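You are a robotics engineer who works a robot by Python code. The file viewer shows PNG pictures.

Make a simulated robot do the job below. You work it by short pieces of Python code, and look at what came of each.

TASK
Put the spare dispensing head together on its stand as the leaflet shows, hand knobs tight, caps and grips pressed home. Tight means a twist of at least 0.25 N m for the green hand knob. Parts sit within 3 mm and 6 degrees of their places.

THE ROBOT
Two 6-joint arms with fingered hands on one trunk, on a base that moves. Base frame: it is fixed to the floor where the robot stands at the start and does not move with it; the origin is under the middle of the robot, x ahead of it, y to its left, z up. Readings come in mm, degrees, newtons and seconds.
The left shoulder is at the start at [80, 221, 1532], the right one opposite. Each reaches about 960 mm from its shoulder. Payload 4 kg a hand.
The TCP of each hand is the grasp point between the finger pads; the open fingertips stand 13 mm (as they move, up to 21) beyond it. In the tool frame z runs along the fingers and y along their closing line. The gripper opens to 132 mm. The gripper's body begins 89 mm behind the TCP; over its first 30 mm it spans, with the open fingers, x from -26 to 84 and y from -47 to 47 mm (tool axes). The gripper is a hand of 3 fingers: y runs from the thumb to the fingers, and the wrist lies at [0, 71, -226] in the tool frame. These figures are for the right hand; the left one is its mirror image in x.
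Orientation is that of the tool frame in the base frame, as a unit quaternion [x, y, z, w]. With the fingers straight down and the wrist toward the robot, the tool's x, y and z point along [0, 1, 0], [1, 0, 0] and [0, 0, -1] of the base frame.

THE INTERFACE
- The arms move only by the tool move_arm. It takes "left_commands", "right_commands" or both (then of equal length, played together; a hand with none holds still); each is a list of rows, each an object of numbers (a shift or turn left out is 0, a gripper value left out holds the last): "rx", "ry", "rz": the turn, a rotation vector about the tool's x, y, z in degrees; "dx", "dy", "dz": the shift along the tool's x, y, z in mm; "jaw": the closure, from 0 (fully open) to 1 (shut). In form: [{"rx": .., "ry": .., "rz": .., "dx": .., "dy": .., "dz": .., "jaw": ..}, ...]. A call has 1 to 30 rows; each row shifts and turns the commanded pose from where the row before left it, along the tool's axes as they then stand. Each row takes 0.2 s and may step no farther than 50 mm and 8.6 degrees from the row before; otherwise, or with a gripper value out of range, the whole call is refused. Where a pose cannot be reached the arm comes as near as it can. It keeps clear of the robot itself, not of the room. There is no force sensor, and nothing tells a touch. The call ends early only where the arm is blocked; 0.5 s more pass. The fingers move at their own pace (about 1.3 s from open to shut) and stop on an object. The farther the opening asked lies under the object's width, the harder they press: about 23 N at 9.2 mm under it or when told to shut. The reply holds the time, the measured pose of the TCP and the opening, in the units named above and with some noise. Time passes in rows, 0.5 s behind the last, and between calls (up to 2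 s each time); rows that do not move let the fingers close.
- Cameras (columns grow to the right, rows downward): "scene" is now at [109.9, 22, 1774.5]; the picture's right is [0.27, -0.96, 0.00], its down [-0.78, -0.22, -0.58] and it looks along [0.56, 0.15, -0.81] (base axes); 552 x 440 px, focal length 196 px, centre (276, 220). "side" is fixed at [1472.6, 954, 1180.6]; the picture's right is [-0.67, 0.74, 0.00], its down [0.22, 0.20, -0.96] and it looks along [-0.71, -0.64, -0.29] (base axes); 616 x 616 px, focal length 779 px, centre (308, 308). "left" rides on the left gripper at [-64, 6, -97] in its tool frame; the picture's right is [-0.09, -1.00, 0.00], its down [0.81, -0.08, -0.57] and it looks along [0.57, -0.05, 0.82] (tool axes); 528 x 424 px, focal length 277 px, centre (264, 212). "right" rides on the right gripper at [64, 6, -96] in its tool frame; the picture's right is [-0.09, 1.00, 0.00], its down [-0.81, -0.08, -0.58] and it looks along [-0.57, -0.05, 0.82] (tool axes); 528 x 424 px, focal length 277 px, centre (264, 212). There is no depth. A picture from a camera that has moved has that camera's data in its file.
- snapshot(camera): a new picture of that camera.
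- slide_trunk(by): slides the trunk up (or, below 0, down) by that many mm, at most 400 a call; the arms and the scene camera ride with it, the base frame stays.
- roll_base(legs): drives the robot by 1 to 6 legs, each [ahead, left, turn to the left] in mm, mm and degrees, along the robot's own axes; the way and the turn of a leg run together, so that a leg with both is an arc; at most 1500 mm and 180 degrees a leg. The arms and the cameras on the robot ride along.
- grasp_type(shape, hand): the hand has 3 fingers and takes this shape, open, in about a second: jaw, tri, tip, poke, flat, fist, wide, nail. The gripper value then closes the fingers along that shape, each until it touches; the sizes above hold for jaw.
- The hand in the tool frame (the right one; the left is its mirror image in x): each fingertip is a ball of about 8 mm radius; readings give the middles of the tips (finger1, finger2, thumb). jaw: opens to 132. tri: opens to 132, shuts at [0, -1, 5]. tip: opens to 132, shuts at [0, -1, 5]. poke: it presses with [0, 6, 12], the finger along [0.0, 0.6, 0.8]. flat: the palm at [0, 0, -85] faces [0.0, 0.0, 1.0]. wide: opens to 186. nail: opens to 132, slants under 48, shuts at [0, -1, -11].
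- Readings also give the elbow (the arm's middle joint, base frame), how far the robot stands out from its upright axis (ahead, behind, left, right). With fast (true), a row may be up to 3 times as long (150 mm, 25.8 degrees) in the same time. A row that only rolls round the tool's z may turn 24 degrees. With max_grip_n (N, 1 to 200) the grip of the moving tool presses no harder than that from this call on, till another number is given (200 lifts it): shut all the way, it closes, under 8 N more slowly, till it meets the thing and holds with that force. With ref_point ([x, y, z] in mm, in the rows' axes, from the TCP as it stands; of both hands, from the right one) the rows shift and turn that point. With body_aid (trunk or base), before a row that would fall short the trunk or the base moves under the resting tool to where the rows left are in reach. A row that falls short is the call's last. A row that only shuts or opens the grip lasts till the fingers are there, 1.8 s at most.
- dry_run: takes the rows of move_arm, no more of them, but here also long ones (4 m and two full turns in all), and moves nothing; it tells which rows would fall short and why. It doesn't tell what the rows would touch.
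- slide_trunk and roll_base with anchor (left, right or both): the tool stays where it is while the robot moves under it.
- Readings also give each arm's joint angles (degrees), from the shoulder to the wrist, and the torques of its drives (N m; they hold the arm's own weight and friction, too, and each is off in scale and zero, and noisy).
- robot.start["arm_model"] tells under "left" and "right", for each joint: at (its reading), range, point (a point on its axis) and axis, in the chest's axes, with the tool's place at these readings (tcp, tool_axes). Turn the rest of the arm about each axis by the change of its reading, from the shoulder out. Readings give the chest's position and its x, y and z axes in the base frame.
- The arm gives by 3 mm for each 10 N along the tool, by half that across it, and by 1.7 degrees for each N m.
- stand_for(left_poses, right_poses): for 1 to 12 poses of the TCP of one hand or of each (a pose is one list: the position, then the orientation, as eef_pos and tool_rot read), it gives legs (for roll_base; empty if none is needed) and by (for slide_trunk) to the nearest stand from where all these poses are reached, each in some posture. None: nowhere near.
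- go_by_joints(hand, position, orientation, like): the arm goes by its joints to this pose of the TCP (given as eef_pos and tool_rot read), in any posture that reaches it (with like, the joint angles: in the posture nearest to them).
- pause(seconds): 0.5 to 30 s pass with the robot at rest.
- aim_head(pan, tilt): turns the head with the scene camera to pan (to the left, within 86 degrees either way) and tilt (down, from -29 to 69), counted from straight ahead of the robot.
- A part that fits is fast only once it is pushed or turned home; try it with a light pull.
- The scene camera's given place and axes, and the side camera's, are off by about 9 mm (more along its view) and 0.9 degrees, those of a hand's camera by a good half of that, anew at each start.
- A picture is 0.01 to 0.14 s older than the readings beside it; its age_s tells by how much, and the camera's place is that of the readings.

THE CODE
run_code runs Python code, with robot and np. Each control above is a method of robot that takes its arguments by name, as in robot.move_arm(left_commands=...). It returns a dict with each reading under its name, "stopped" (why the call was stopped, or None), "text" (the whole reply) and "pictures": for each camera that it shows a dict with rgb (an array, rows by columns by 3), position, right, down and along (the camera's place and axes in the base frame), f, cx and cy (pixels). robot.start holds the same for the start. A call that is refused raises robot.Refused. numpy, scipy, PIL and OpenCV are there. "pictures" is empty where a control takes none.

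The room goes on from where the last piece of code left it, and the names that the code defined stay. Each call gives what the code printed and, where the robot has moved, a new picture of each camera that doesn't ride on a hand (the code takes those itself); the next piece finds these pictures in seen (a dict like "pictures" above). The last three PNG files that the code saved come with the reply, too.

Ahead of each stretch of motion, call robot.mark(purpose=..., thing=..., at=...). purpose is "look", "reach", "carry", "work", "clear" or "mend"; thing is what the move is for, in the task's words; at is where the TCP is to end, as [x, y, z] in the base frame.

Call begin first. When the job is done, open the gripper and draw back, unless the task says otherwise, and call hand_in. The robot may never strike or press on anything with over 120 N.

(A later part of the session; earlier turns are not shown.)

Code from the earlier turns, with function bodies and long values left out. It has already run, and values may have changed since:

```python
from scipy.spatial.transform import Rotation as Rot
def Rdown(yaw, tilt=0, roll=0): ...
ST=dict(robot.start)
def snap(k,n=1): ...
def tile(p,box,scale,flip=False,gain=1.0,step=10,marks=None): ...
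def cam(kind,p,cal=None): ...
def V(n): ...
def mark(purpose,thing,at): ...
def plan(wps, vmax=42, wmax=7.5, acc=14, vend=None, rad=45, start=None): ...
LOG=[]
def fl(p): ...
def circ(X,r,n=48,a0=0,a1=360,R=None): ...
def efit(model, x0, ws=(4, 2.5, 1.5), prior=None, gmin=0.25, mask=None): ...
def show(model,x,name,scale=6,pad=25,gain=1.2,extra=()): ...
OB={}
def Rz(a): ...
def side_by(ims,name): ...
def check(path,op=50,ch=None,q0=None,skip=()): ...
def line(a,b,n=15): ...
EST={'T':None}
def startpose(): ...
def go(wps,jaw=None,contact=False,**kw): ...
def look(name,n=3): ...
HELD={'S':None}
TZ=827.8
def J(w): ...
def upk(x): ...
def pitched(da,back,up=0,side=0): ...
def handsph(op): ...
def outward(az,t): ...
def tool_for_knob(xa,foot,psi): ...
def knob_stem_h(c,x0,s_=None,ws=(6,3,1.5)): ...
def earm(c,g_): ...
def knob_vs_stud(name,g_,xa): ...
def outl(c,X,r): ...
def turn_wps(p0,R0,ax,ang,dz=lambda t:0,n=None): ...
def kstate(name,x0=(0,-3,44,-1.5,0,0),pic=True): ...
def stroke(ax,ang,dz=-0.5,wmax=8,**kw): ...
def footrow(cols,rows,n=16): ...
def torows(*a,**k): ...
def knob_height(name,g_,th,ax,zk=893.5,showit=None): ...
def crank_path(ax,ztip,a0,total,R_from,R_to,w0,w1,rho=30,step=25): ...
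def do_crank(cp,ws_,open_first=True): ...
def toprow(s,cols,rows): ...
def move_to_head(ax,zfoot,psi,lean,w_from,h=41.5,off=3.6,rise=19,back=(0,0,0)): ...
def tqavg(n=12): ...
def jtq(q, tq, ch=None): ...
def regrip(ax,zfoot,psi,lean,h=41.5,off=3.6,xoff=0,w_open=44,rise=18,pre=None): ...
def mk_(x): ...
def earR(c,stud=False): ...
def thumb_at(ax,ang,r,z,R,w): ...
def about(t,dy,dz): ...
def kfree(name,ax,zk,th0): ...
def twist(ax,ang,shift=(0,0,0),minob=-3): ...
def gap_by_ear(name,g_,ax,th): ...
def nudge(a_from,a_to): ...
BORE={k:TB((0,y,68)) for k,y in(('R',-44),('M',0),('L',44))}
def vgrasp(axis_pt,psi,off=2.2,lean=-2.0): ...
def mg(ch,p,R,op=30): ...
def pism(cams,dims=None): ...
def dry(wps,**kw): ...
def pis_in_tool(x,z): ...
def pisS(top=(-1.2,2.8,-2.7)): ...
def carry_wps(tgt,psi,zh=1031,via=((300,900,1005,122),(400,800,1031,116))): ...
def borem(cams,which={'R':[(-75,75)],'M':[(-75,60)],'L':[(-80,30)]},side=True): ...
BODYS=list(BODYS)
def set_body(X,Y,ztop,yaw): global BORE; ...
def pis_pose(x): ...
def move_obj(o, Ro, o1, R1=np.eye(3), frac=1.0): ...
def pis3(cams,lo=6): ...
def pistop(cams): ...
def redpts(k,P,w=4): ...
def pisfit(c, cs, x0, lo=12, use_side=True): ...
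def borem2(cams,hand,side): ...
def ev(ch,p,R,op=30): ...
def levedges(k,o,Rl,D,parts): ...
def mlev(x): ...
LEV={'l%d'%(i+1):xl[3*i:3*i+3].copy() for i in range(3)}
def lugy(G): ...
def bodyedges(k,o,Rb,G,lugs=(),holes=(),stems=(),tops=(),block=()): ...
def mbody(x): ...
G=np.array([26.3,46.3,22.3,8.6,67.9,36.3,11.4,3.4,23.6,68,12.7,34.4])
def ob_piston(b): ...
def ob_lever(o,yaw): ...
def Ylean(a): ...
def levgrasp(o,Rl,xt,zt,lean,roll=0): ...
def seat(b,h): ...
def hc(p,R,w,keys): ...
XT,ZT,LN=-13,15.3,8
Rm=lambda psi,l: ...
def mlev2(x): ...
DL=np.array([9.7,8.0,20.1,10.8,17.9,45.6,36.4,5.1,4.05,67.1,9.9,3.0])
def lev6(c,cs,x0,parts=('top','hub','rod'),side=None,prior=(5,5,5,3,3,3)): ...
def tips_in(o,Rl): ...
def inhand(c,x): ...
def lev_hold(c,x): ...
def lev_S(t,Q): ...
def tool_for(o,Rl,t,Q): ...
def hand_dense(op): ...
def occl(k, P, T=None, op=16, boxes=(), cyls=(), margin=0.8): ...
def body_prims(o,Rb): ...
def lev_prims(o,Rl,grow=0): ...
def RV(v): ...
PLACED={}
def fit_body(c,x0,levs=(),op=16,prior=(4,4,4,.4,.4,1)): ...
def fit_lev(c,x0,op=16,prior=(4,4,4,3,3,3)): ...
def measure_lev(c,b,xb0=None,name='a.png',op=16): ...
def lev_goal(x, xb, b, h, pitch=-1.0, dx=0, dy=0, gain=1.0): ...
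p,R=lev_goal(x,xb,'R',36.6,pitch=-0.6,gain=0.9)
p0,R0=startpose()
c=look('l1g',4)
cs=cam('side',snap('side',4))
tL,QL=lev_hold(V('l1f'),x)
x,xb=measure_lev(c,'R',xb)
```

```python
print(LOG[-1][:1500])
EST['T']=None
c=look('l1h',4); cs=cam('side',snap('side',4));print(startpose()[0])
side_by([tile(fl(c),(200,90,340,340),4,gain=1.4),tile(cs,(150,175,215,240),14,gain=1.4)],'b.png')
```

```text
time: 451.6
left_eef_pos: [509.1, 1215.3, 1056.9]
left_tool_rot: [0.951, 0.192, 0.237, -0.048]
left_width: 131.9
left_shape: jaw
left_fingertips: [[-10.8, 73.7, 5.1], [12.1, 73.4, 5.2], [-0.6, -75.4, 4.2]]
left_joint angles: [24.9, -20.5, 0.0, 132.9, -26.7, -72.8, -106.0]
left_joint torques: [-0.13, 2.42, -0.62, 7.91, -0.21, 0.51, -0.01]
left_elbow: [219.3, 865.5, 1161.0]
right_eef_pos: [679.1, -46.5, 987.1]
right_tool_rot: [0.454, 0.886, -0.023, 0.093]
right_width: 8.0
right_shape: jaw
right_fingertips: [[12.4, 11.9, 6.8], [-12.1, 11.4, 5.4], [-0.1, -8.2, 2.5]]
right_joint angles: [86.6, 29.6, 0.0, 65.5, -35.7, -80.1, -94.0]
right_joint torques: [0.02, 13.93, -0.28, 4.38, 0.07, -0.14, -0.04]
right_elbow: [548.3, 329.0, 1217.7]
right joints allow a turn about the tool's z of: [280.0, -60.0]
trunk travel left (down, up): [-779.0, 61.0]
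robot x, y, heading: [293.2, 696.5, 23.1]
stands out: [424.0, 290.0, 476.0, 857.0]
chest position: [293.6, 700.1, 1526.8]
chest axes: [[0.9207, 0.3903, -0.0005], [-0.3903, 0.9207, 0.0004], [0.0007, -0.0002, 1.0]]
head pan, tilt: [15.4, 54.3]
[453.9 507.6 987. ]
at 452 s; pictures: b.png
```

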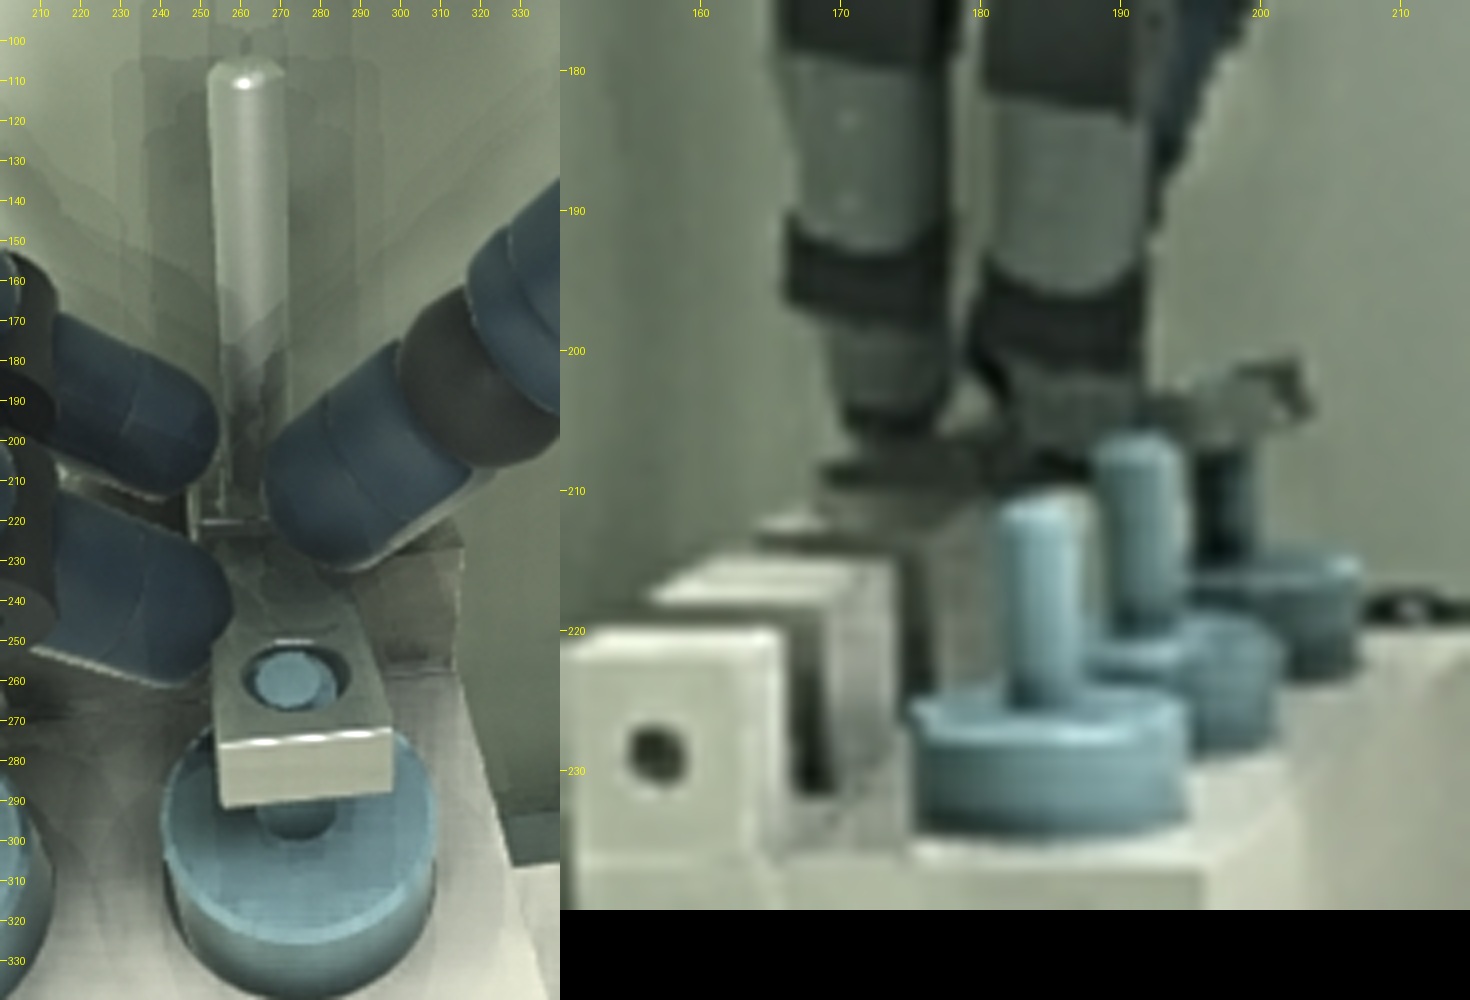

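```python
for t in LOG[-3:]:print([l for l in t.split('\n') if 'right_joint torques' in l])
HELD['S']=None
pc,Rc_=go.last;EST['T']=(pc.copy(),Rc_.copy())
mark('mend','lever',pc+[0,0,12])
r=go([(pc+[0,0,6],Rc_),(pc+[-1,0,13],Rc_)],jaw=lambda n:[None]*2+[J(14)]*(n-2),vmax=4,acc=4,rad=2,skip=('body','pR'),minob=-3)
c=look('l1i',4); cs=cam('side',snap('side',4))
side_by([tile(fl(c),(200,90,340,360),3.6,gain=1.4),tile(cs,(150,175,215,240),14,gain=1.4)],'b.png')
```

```text
['right_joint torques: [0.61, 20.19, -0.17, 7.66, -0.52, 0.39, 0.14]']
['right_joint torques: [-0.09, 20.03, -0.19, 7.91, -0.46, 0.4, 0.18]']
['right_joint torques: [0.02, 13.93, -0.28, 4.38, 0.07, -0.14, -0.04]']
{'n': 4, 'err': 0.0, 'margin': 21, 'wall': 29, 'leaf': 67, 'q': array([ 86.,  29.,  67., -36., -82., -95.]), 'near': {'pM': 5.3}}
tcp [451.7 510.2 993.3] yaw/tilt/roll [88.1 10.6  2.4] w 14.2 tips [[11.7, 15.4, 5.2], [-11.7, 15.0, 5.3], [0.4, -15.8, 3.7]] err [ 0.9  2.5 -2.5] [ 0.1 -0.1 -0.1]
sensed - aim [ 0.6  1.9 -1.5]
at 453 s; pictures: scene, side, b.png
```

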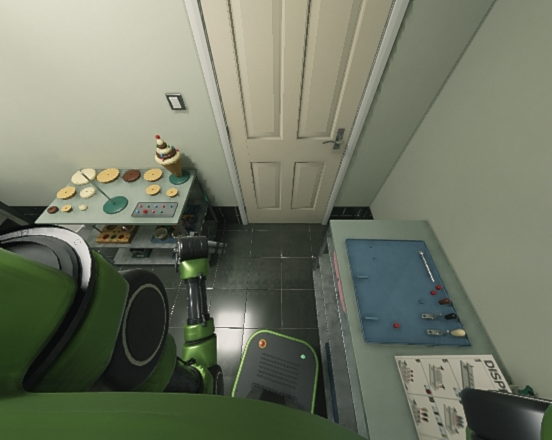

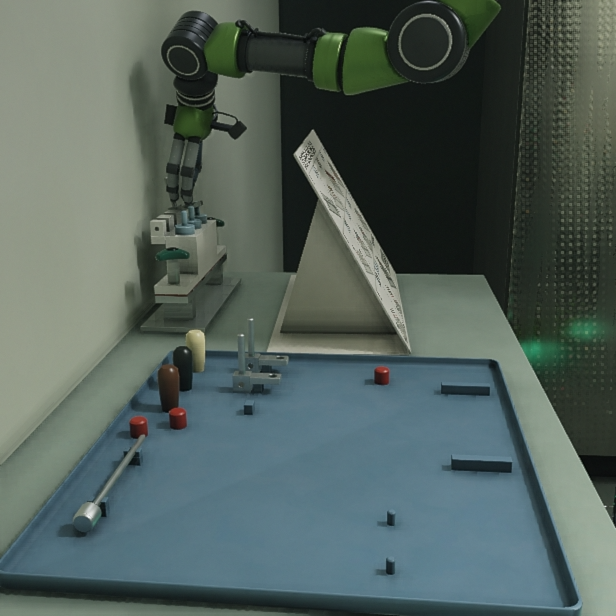

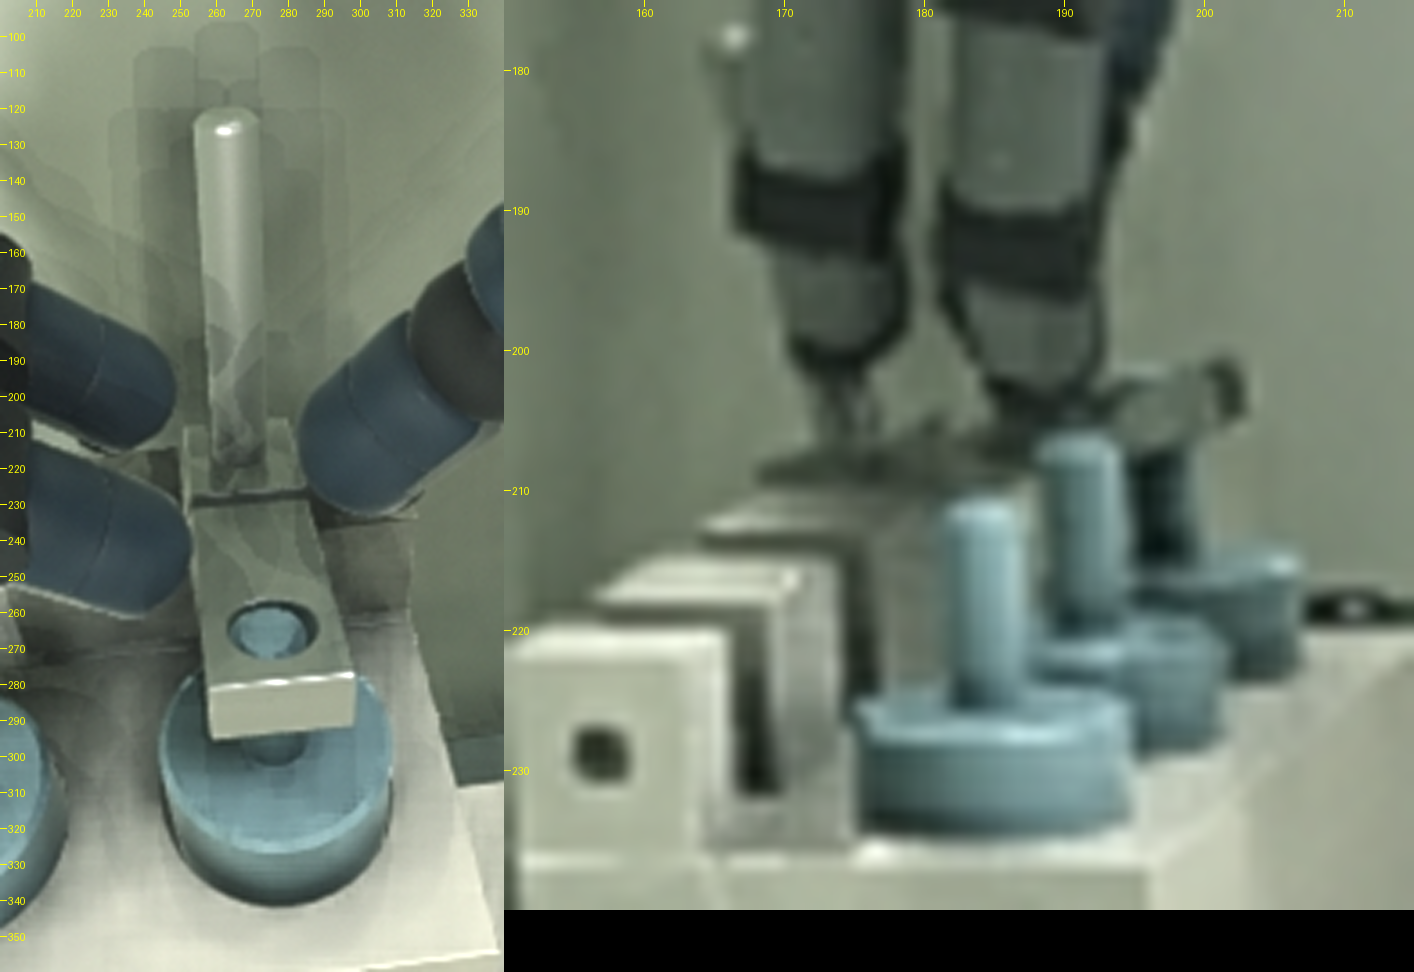

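```python
xl_,m=fit_lev(c,[463.5,509.5,956,1,13,-1.3],op=14);print(xl_,efit.info);o,Rl=xl_[:3],RV(xl_[3:6])
xb,mb=fit_body(c,np.r_[BORE['M'],0,0,BODYS[3]],[(o,Rl)],14);print(xb,efit.info);ob,Rb=xb[:3],RV(xb[3:6])
loc=lambda P:Rb.T@(o+Rl@np.array(P,float)-ob)-[0,-44,0]
for n,P in (('hole under',(-36.4,0,10.8)),('hole top',(-36.4,0,17.9)),('hub front bottom',(-9.7,0,0)),('hub back bottom',(9.7,0,0)),('arm end top',(-45.6,0,17.9)),('rod top',(0,0,67))):print(n,loc(P))
print(np.degrees(Rot.from_matrix(Rb.T@Rl).as_rotvec()))
q=ob+Rb@[0,-44,0]
ex=[(c,circ(q+[0,0,12.7],14.3)),(c,circ(q+[0,0,34.4],3.3)),(c,circ(q+[0,0,12.7],4.45))]
sb=[(cs,np.array([(-45.6,8,10.8),(-45.6,8,17.9),(-9.7,8,17.9),(-9.7,8,20),(9.7,8,20),(9.7,8,0),(-9.7,8,0),(-9.7,8,10.8),(-45.6,8,10.8)])@Rl.T+o)]+[(cs,circ(q+[0,0,12.7],14.3))]
show(lambda y:m(xl_)+ex+sb,xl_,'a.png',scale=5,pad=10,gain=1.3)
```

```text
[459.1 509.5 955.4   3.1  19.3  -1.4] n 86/88 med 0.23
[430.1 553.8 948.    0.   -0.1  -1.5] n 330/496 med 0.23
hole under [-0.6 -0.3 29.7]
hole top [ 1.8 -0.7 36.3]
hub front bottom [21.   0.5 10.6]
hub back bottom [39.3  0.7  4.2]
arm end top [-6.9 -0.8 39.4]
rod top [52.4 -2.6 70.5]
[ 2.8 19.4  0.1]
at 453 s; pictures: a.png
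```

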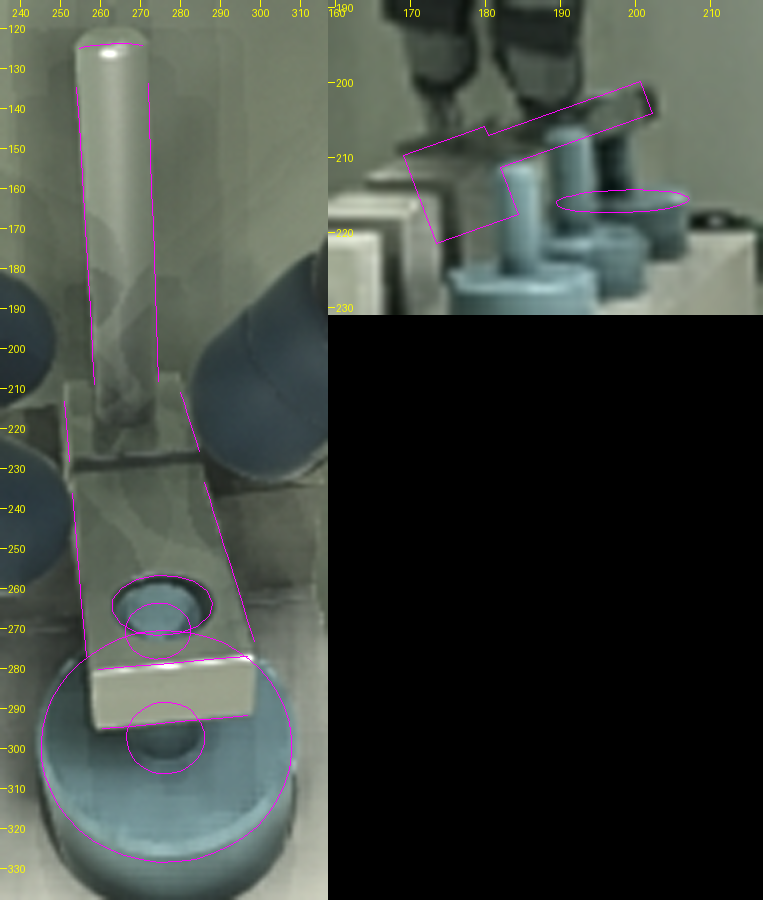

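```python
q=ob+Rb@[0,-44,0];print(q)
p0,R0=startpose();Rp=Rz(-1.5)@Ylean(9)@Rdown(90)
tip2=np.array([-12,15.1,5.2])
def press_pose(x,y,z,q=q,R=Rp,tip=tip2):return q+Rz(-1.5)@np.array([x,y,z])-R@tip,R
Wp=[(p0+[-6,0,12],R0),press_pose(2,10,56),press_pose(-9.5,0,51),press_pose(-10.3,0,46)]
for p,R in Wp+[press_pose(-11.5,0,38),press_pose(-12.6,0,27.5)]:print(p,hc(p,R,14,('body','pM','kR')))
mark('mend','lever',press_pose(-12.6,0,27.5)[0])
r=go(Wp,vmax=14,acc=7,vend=2.5,rad=6,skip=('pR',))
c=look('l1j',4); cs=cam('side',snap('side',4));print(ST['right_joint torques'])
side_by([tile(fl(c),(190,40,340,300),3.6,gain=1.4),tile(cs,(155,175,225,240),14,gain=1.4)],'b.png')
```

```text
[428.9 509.8 947.9]
[ 445.1  508.9 1006.9] (np.float64(19.3), 'pM', 36, 87)
[ 418.1  505.  1007.2] (np.float64(23.4), 'pM', 59, 63)
[ 406.4  495.3 1002.2] (np.float64(25.4), 'pM', 71, 51)
[405.6 495.3 997.2] (np.float64(22.1), 'pM', 72, 50)
[404.4 495.3 989.2] (np.float64(17.9), 'pM', 73, 49)
[403.3 495.3 978.7] (np.float64(15.2), 'pM', 74, 50)
{'n': 8, 'err': 0.0, 'margin': 19, 'wall': 32, 'leaf': 50, 'q': array([  88.,   22.,   78.,  -38.,  -84., -100.]), 'near': {}}
tcp [408.1 493.  999. ] yaw/tilt/roll [88.6  9.  -0. ] w 14.2 tips [[11.7, 15.4, 5.2], [-11.7, 15.0, 5.3], [0.4, -15.8, 3.7]] err [ 2.5 -2.3  1.8] [ 0.2 -0.   0.1]
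sensed - aim [ 1.8 -1.6  1.9]
[0.34, 17.11, -0.13, 7.24, -0.52, 0.38, 0.17]
at 455 s; pictures: scene, side, b.png
```

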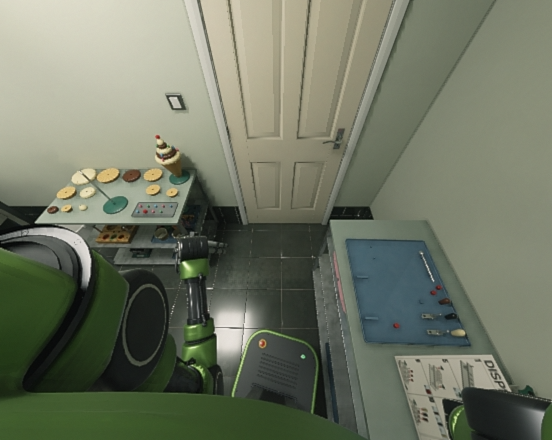

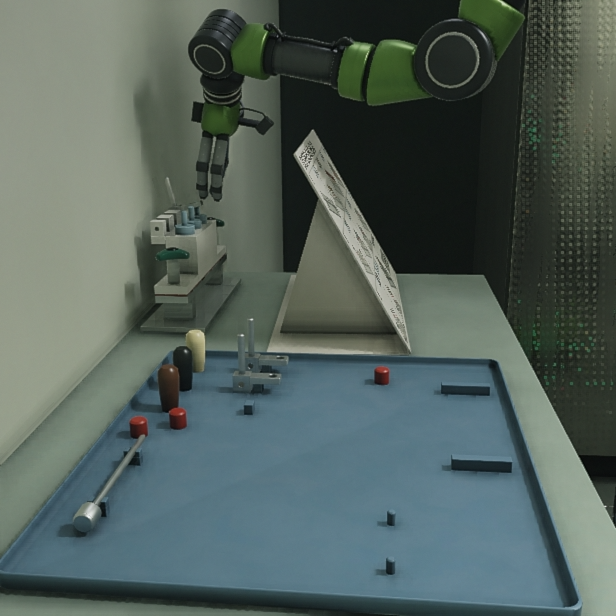

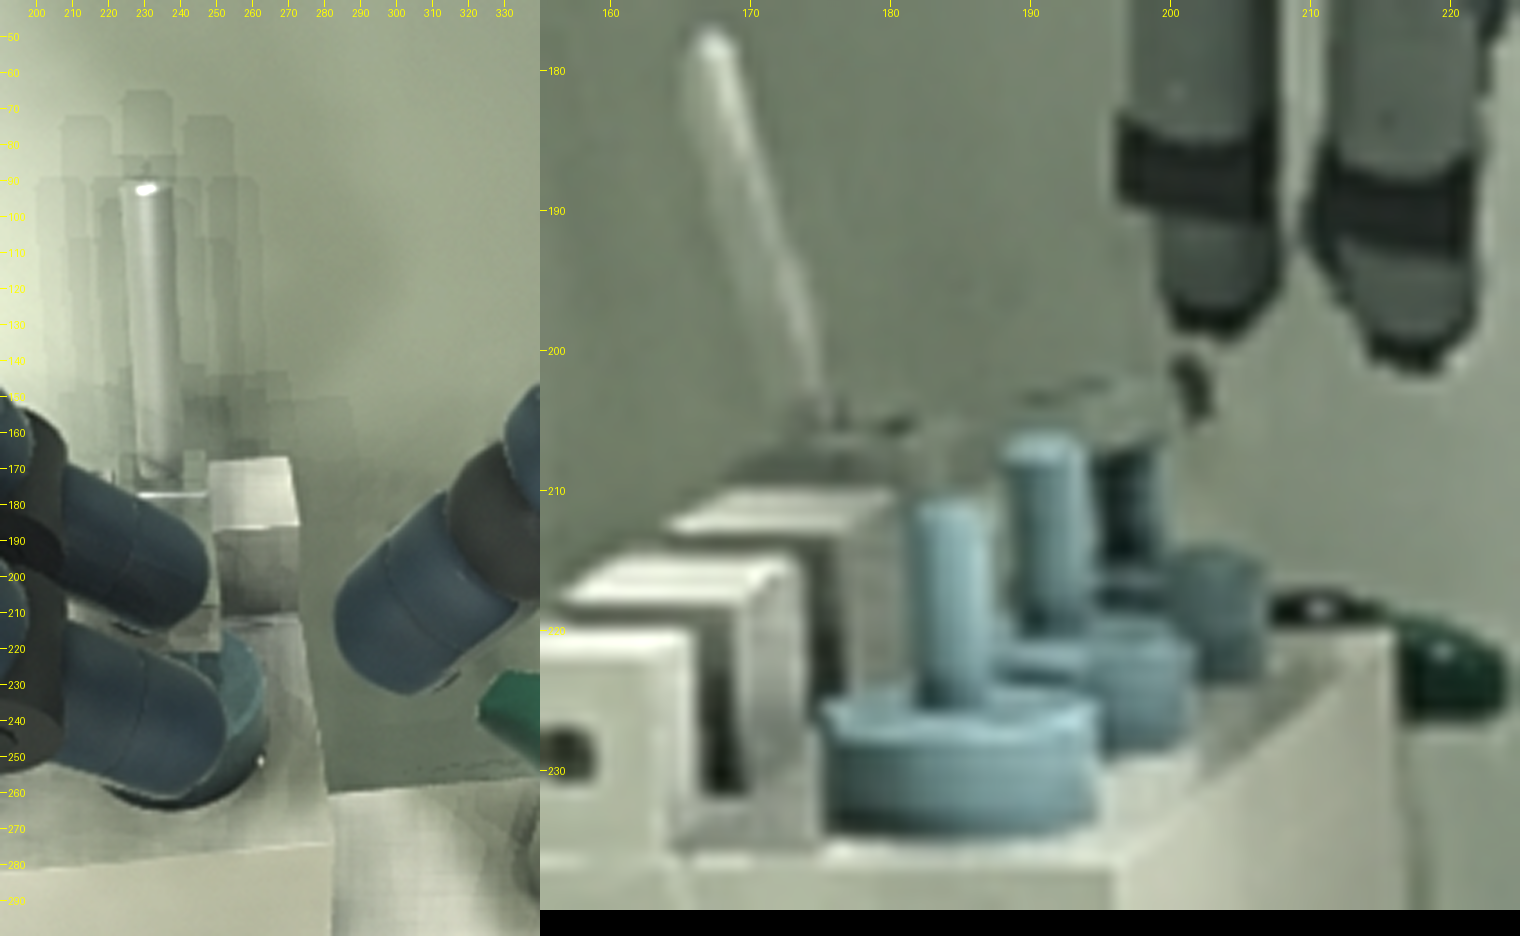

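```python
r=go([press_pose(-10.3,0,44),press_pose(-11.2,0,38)],vmax=2.5,acc=2,rad=2,skip=('pR',),contact=True)
c=look('l1k',4); cs=cam('side',snap('side',4));print(ST['right_joint torques'])
side_by([tile(fl(c),(190,40,340,300),3.6,gain=1.4),tile(cs,(155,170,225,240),13,gain=1.4)],'b.png')
```

```text
{'n': 5, 'err': 0.0, 'margin': 19, 'wall': 71, 'leaf': 49, 'q': array([ 88.,  22.,  77., -38., -83., -99.]), 'near': {}}
tcp [404.3 495.4 990. ] yaw/tilt/roll [88.5  9.1 -0.4] w 14.2 tips [[11.7, 15.4, 5.2], [-11.7, 15.0, 5.3], [0.4, -15.8, 3.7]] err [-0.4  0.   0.8] [-0.2 -0.1  0. ]
sensed - aim [-0.3 -0.   0.5]
[-0.66, 17.44, -0.22, 7.27, -0.4, 0.55, 0.24]
at 457 s; pictures: scene, side, b.png
```

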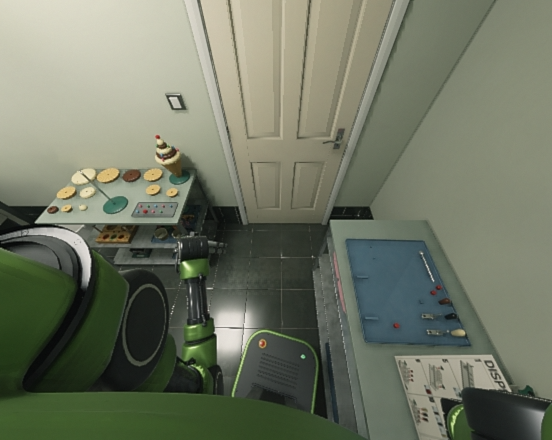

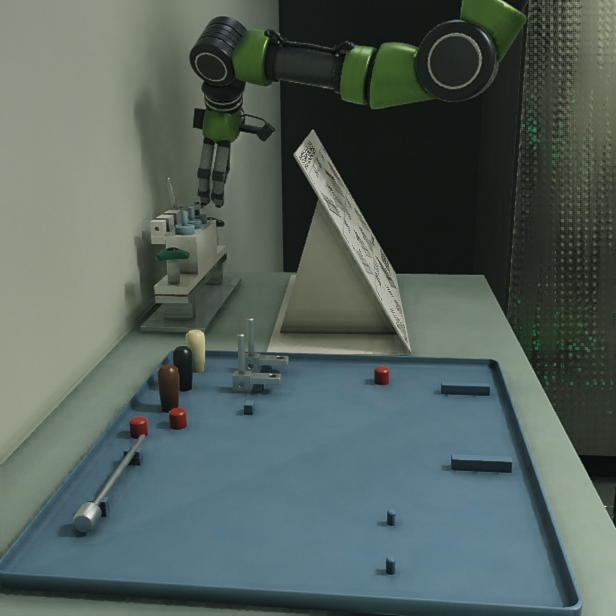

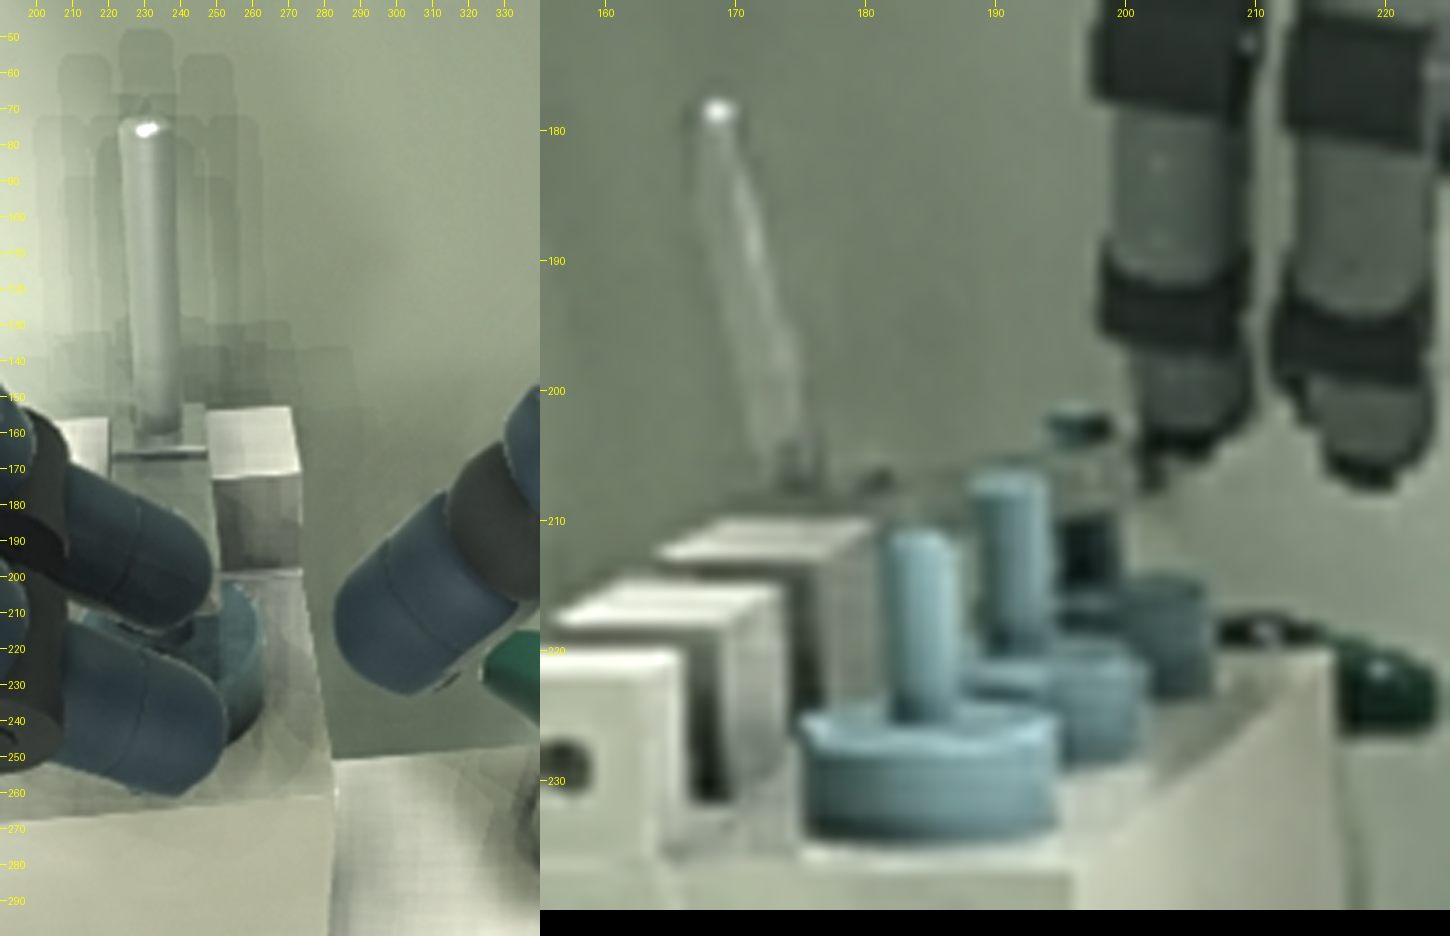

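```python
r=go([press_pose(-10.8,0,33),press_pose(-11.2,0,27.5)],vmax=2.8,acc=2,rad=2,skip=('pR',),contact=True)
c=look('l1l',4); cs=cam('side',snap('side',4));print(ST['right_joint torques'])
side_by([tile(fl(c),(190,40,340,300),3.6,gain=1.4),tile(cs,(155,170,225,240),13,gain=1.4)],'b.png')
```

```text
{'n': 5, 'err': 0.0, 'margin': 19, 'wall': 72, 'leaf': 49, 'q': array([ 88.,  22.,  76., -38., -82., -98.]), 'near': {}}
tcp [404.2 495.3 979.5] yaw/tilt/roll [88.5  9.  -0.6] w 14.6 tips [[11.7, 15.4, 5.2], [-11.7, 15.0, 5.3], [0.4, -15.8, 3.7]] err [-0.5 -0.   0.8] [-0.3 -0.   0. ]
sensed - aim [-0.1 -0.5  0.8]
[0.41, 16.15, -0.1, 6.7, -0.35, 0.29, 0.13]
at 460 s; pictures: scene, side, b.png
```

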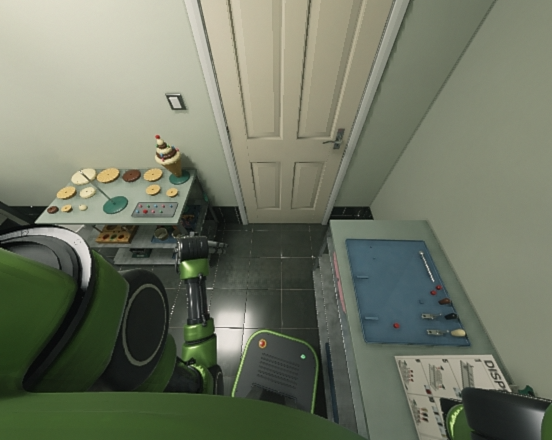

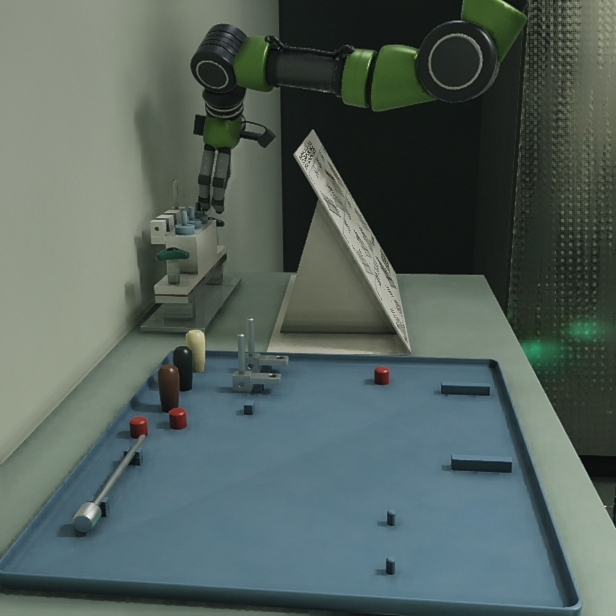

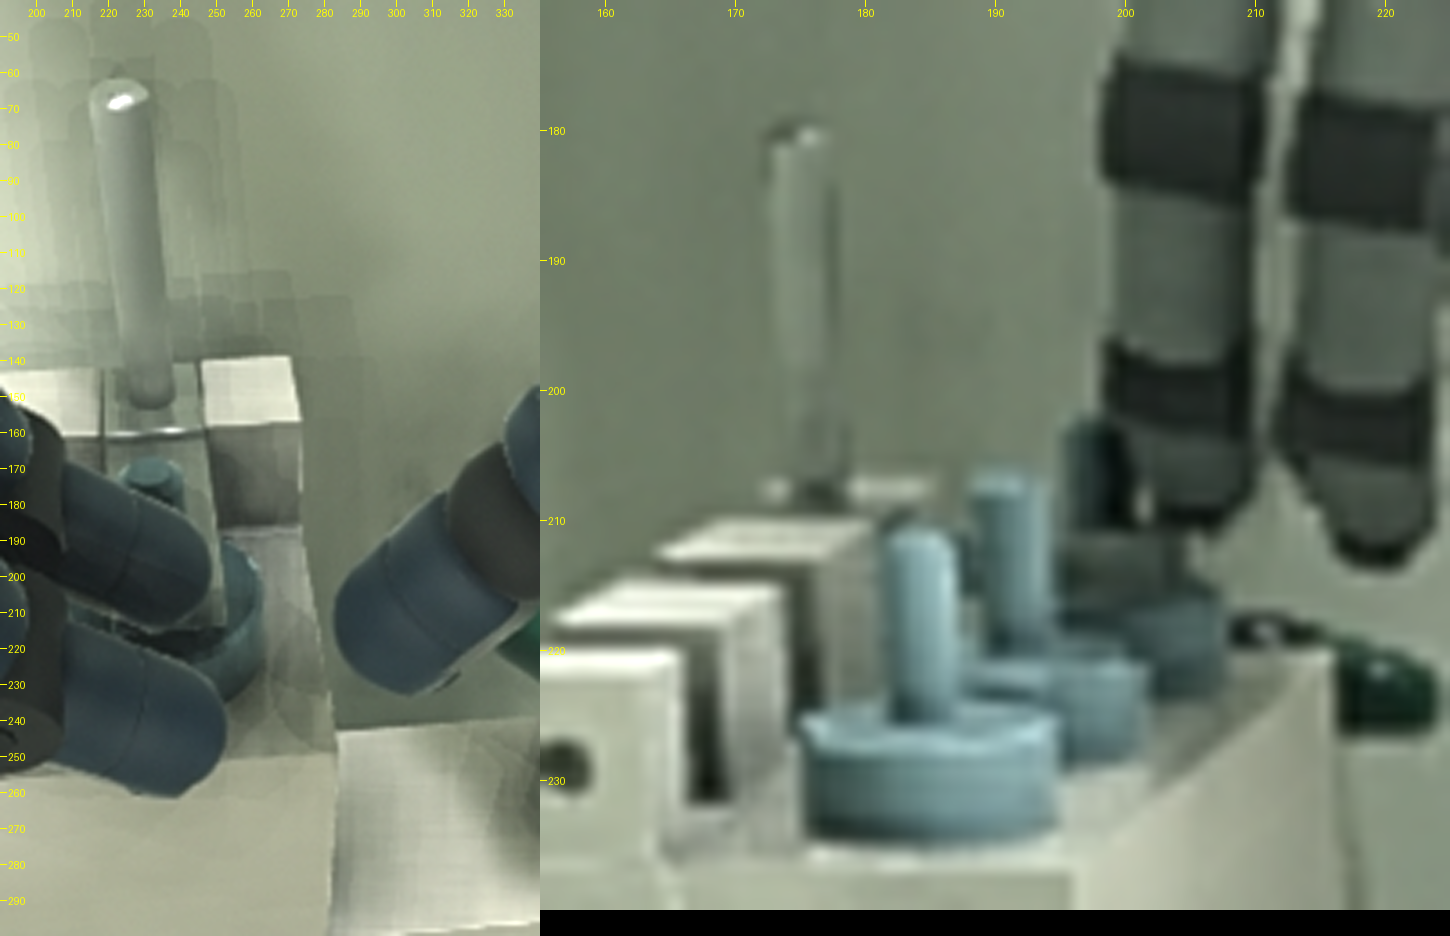

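```python
def report(c,b,x0,op=14,name='a.png',cs=None):
    xl_,m=fit_lev(c,x0,op=op);i1=efit.info;o,Rl=xl_[:3],RV(xl_[3:6])
    xb,mb=fit_body(c,np.r_[BORE['M'],0,0,BODYS[3]],[(o,Rl)],op);ob,Rb=xb[:3],RV(xb[3:6]);j={'R':-1,'M':0,'L':1}[b]
    loc=lambda P:Rb.T@(o+Rl@np.array(P,float)-ob)-[0,44*j,0]
    print(xl_,i1,xb,efit.info);print('hole under',loc((-36.4,0,10.8)),'pin hole',loc((0,0,9.9)),'arm end top',loc((-45.6,0,17.9)),'ang',np.degrees(Rot.from_matrix(Rb.T@Rl).as_rotvec()))
    ex=[]
    if cs is not None:ex=[(cs,np.array([(-45.6,8,10.8),(-45.6,8,17.9),(-9.7,8,17.9),(-9.7,8,20),(9.7,8,20),(9.7,8,0),(-9.7,8,0),(-9.7,8,10.8),(-45.6,8,10.8)])@Rl.T+o),(cs,circ(o+Rl@[0,0,67],4))]
    show(lambda y:m(xl_)+mb(xb)+ex,xl_,name,scale=5,pad=10,gain=1.3);return xl_,xb
xl_,xb=report(c,'R',np.r_[seat('R',2.5),-1,0,-1.5],cs=cs)
```

```text
[473.4 509.5 953.8   0.5 -12.5   1.1] n 56/88 med 0.12 [431.  554.  948.2   0.1   0.   -1.7] n 160/496 med 0.22
hole under [ 6.  -1.2  8.3] pin hole [41.6  0.6 15.3] arm end top [-4.6 -1.7 13.3] ang [  0.6 -12.5   2.8]
at 460 s; pictures: a.png
```

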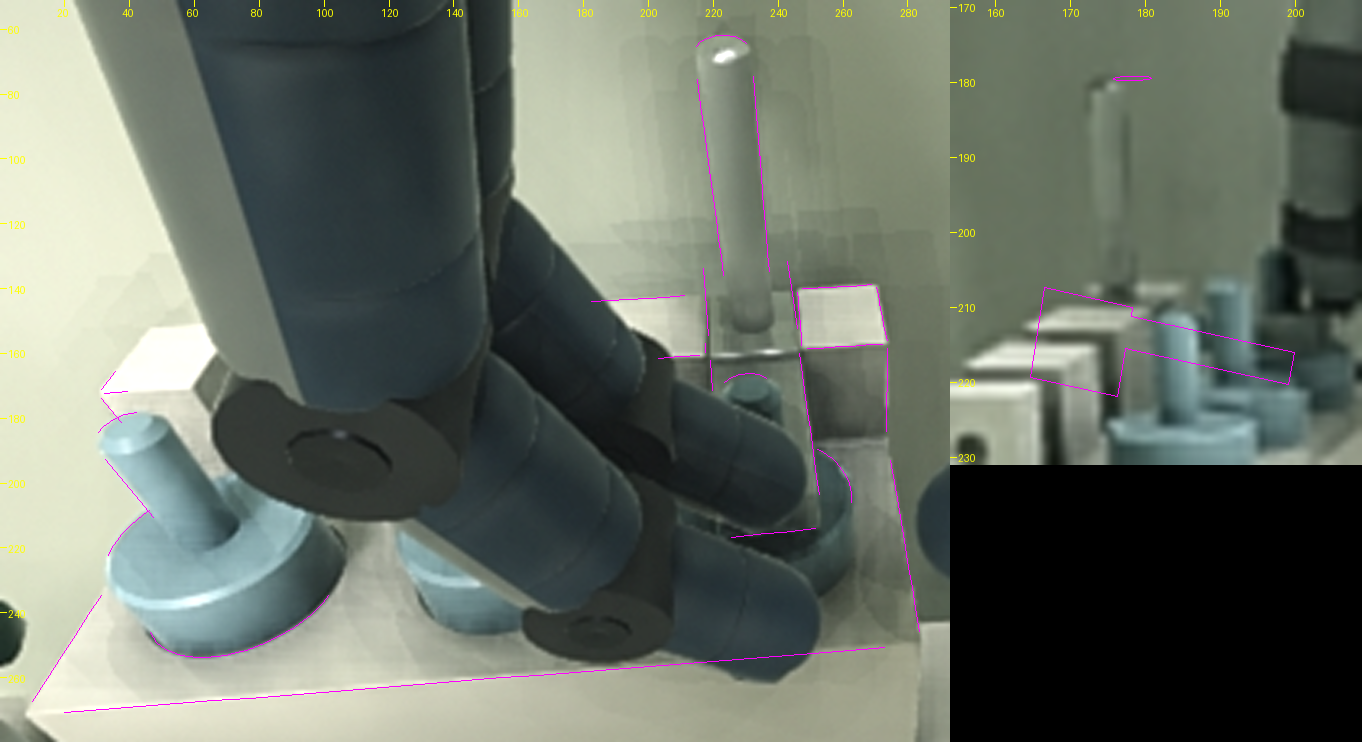

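```python
EST['T']=None
p0,R0=startpose()
OB['lvR']=ob_lever(seat('R',1.5),-1.5)
mark('clear','lever',p0+[-2,15,30])
r=go([(p0+[-1.5,0,16],R0),(p0+[-2,18,32],R0)],vmax=16,acc=8,rad=10,skip=('pR','lvR'))
c=look('l1m',4); cs=cam('side',snap('side',4))
xl_,xb=report(c,'R',np.r_[seat('R',1.5),0,1,-1.5],cs=cs)
```

```text
{'n': 4, 'err': 0.0, 'margin': 19, 'wall': 73, 'leaf': 47, 'q': array([  86.,   22.,   82.,  -38.,  -88., -100.]), 'near': {}}
tcp [ 401.4  512.2 1009.7] yaw/tilt/roll [88.5  9.  -0.6] w 13.8 tips [[11.7, 15.4, 5.2], [-11.9, 14.8, 5.1], [0.4, -15.8, 3.7]] err [-1.2 -0.5 -1.8] [-0.1 -0.   0. ]
sensed - aim [-0.8 -1.1 -1.4]
[462.4 509.6 961.1   0.8  -5.8   0.5] n 80/88 med 0.26 [429.4 553.3 949.6  -0.5   0.5  -1.9] n 181/496 med 0.14
hole under [-3.1 -0.4 18.1] pin hole [33.2  1.  21.2] arm end top [-13.   -1.   24.2] ang [ 1.4 -6.3  2.3]
at 462 s; pictures: scene, side, a.png
```

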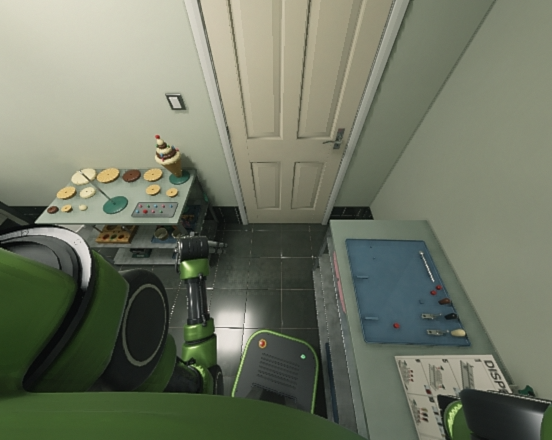

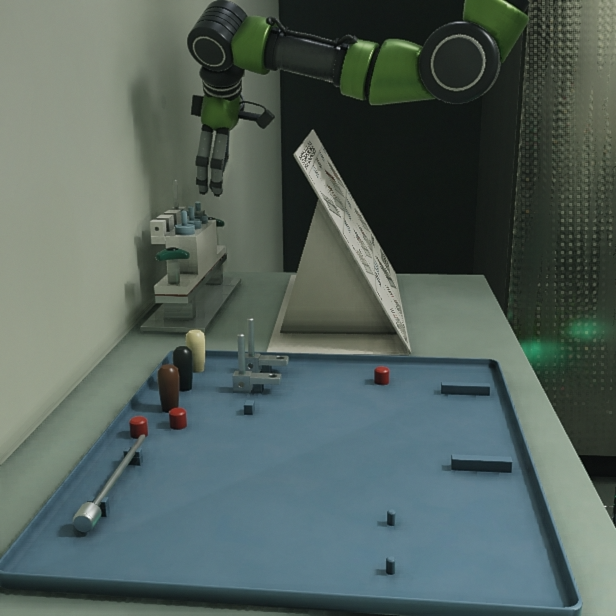

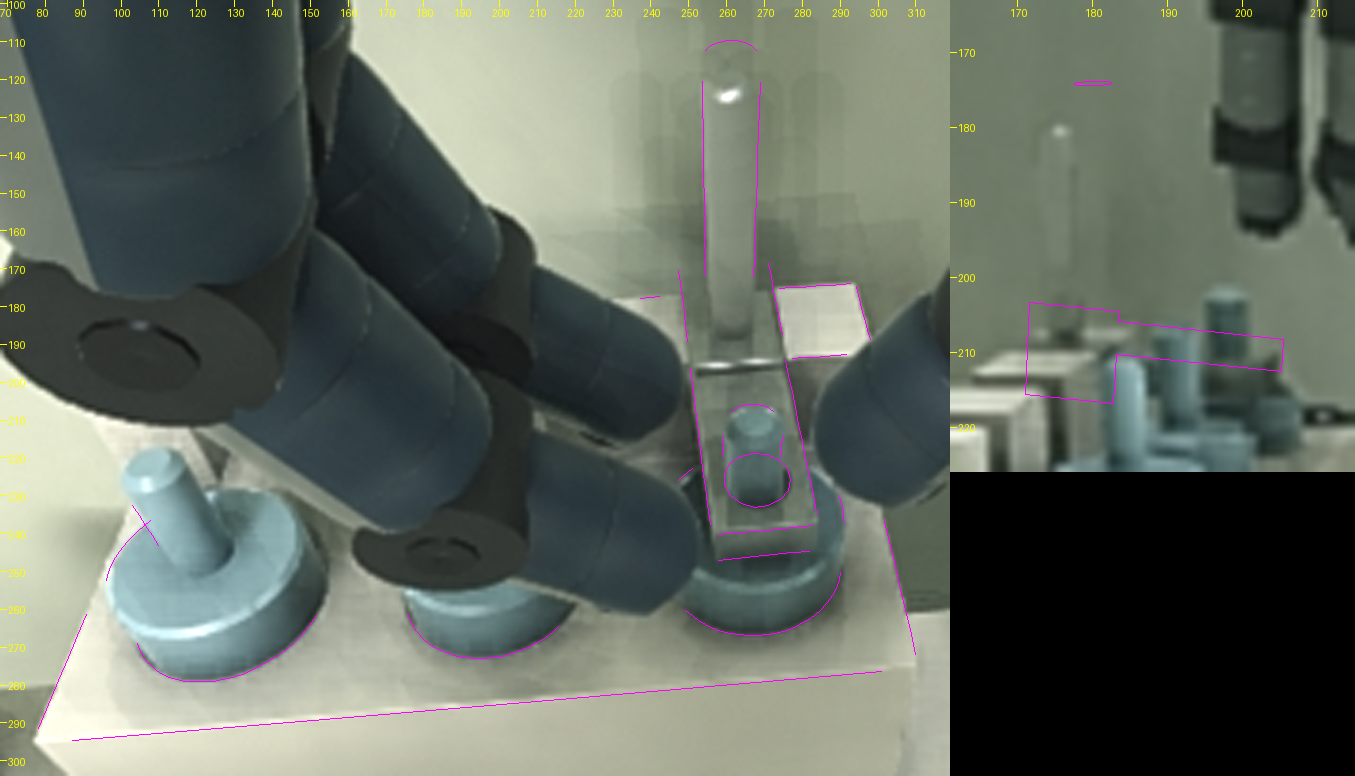

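```python
def lev_wire(k,o,Rl):
    T=lambda P:np.asarray(P,float)@Rl.T+o
    if k['rgb'].shape[1]==528:
        L=[[(-45.6,8,17.9),(-45.6,-8,17.9),(-45.6,-8,10.8),(-45.6,8,10.8),(-45.6,8,17.9)],[(-9.7,8,20.1),(-9.7,-8,20.1),(9.7,-8,20.1),(9.7,8,20.1),(-9.7,8,20.1)],circ((0,0,67),3.3),circ((0,0,20.1),4,12,90,270)]
    else:L=[[(-9.7,8,17.9),(-45.6,8,17.9),(-45.6,8,10.8),(-9.7,8,10.8)],circ((0,0,67),4),[(4,0,25),(4,0,67)],[(-4,0,25),(-4,0,67)]]
    return [(k,T(P)) for P in L]
o=seat('R',1.5);Rl=Rz(-1.5)
xb,mb=fit_body(c,np.r_[BORE['M'],0,0,BODYS[3]],[(o,Rl)],14,prior=(2,2,1,.1,.1,.3));print(xb,efit.info)
o=xb[:3]+RV(xb[3:])@[36.2,-44,1.5]
show(lambda y:lev_wire(c,o,Rl)+lev_wire(cs,seat('R',1.5),Rl),0,'a.png',scale=7,pad=22,gain=1.4)
```

```text
[429.5 553.3 949.5  -0.3   0.2  -1.7] n 208/496 med 0.15
at 462 s; pictures: a.png
```

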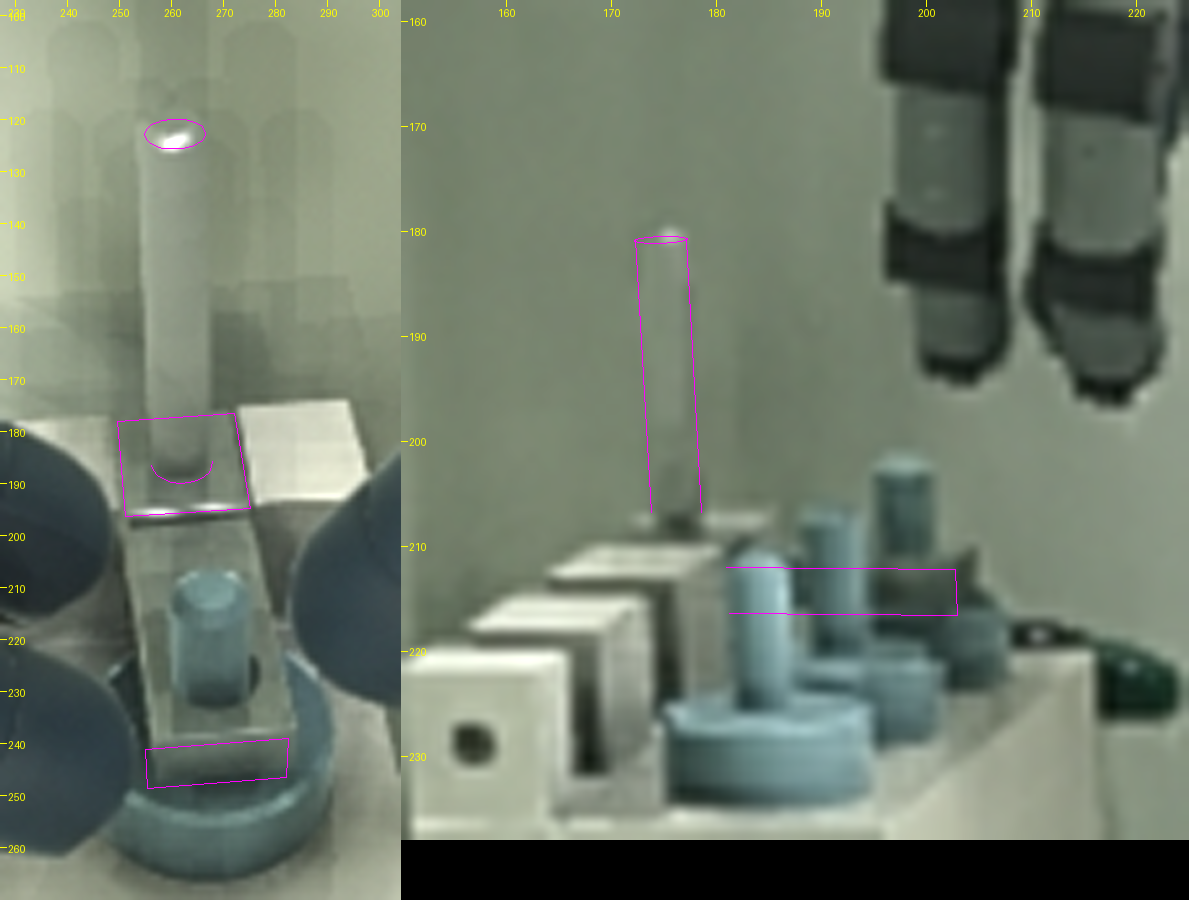

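```python
PLACED['R']=(seat('R',1.5),Rz(-1.5))
XT,ZT=-14,15.0
v=LEV['l2'];OB['l2']=ob_lever((v[0],v[1],TZ),v[2]);pg,Rg=levgrasp((v[0],v[1],TZ),Rz(v[2]),XT,ZT,LN)
st=startpose()
W=[((402,680,1010),Rm(90,8)),((385,830,985),Rm(92,8)),(pg+[0,-6,84],Rm(89,8)),(pg+[-3,0,52],Rg),(pg+[-2,0,24],Rg)]
path=plan([(np.array(a,float),b) for a,b in W],start=st,rad=45,vend=8);ck=check(path,28);print(ck,check.tr[:,7].round());print(dry(W+[(pg,Rg)])[:60])
if ck['err']<1 and ck['leaf']>20 and ck['margin']>2 and min(ck['near'].values(),default=9)>4:
    mark('reach','lever',pg)
    r=go(W,jaw=J(27),rad=45,vend=8)
    c=look('l2a',4); cs=cam('side',snap('side',4))
    x,m=fit_lev(c,[v[0],v[1],TZ,0,0,v[2]],op=27,prior=(5,5,.3,.05,.05,3));print(x,efit.info)
    show(m,x,'a.png',scale=4,pad=50)
```

```text
{'n': 16, 'err': 0.0, 'margin': 5, 'wall': 75, 'leaf': 37, 'q': array([  37.,   20.,   61.,  -35., -102.,  -48.]), 'near': {'l2': 10.0, 'l3': 11.0}} [23. 24. 22. 19. 16. 14. 13. 12. 11.  9.  7.  5.  6.  9. 12. 13.]
every row is in reach
right fingertips at the last pose, as 
{'n': 16, 'err': 0.0, 'margin': 5, 'wall': 75, 'leaf': 37, 'q': array([  37.,   20.,   61.,  -35., -102.,  -48.]), 'near': {'l2': 9.5, 'l3': 11.2}}
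tcp [279.3 917.8 872.8] yaw/tilt/roll [87.9  7.8 -0.3] w 26.8 tips [[12.0, 22.3, 4.6], [-11.3, 21.5, 6.5], [-1.0, -22.8, 3.8]] err [-1.8  3.6  1.5] [0.  0.1 0.3]
sensed - aim [-1.6  3.   1.9]
[298.5 912.3 827.6  -0.   -0.   -2.2] n 88/88 med 0.14
at 466 s; pictures: scene, side, a.png
```

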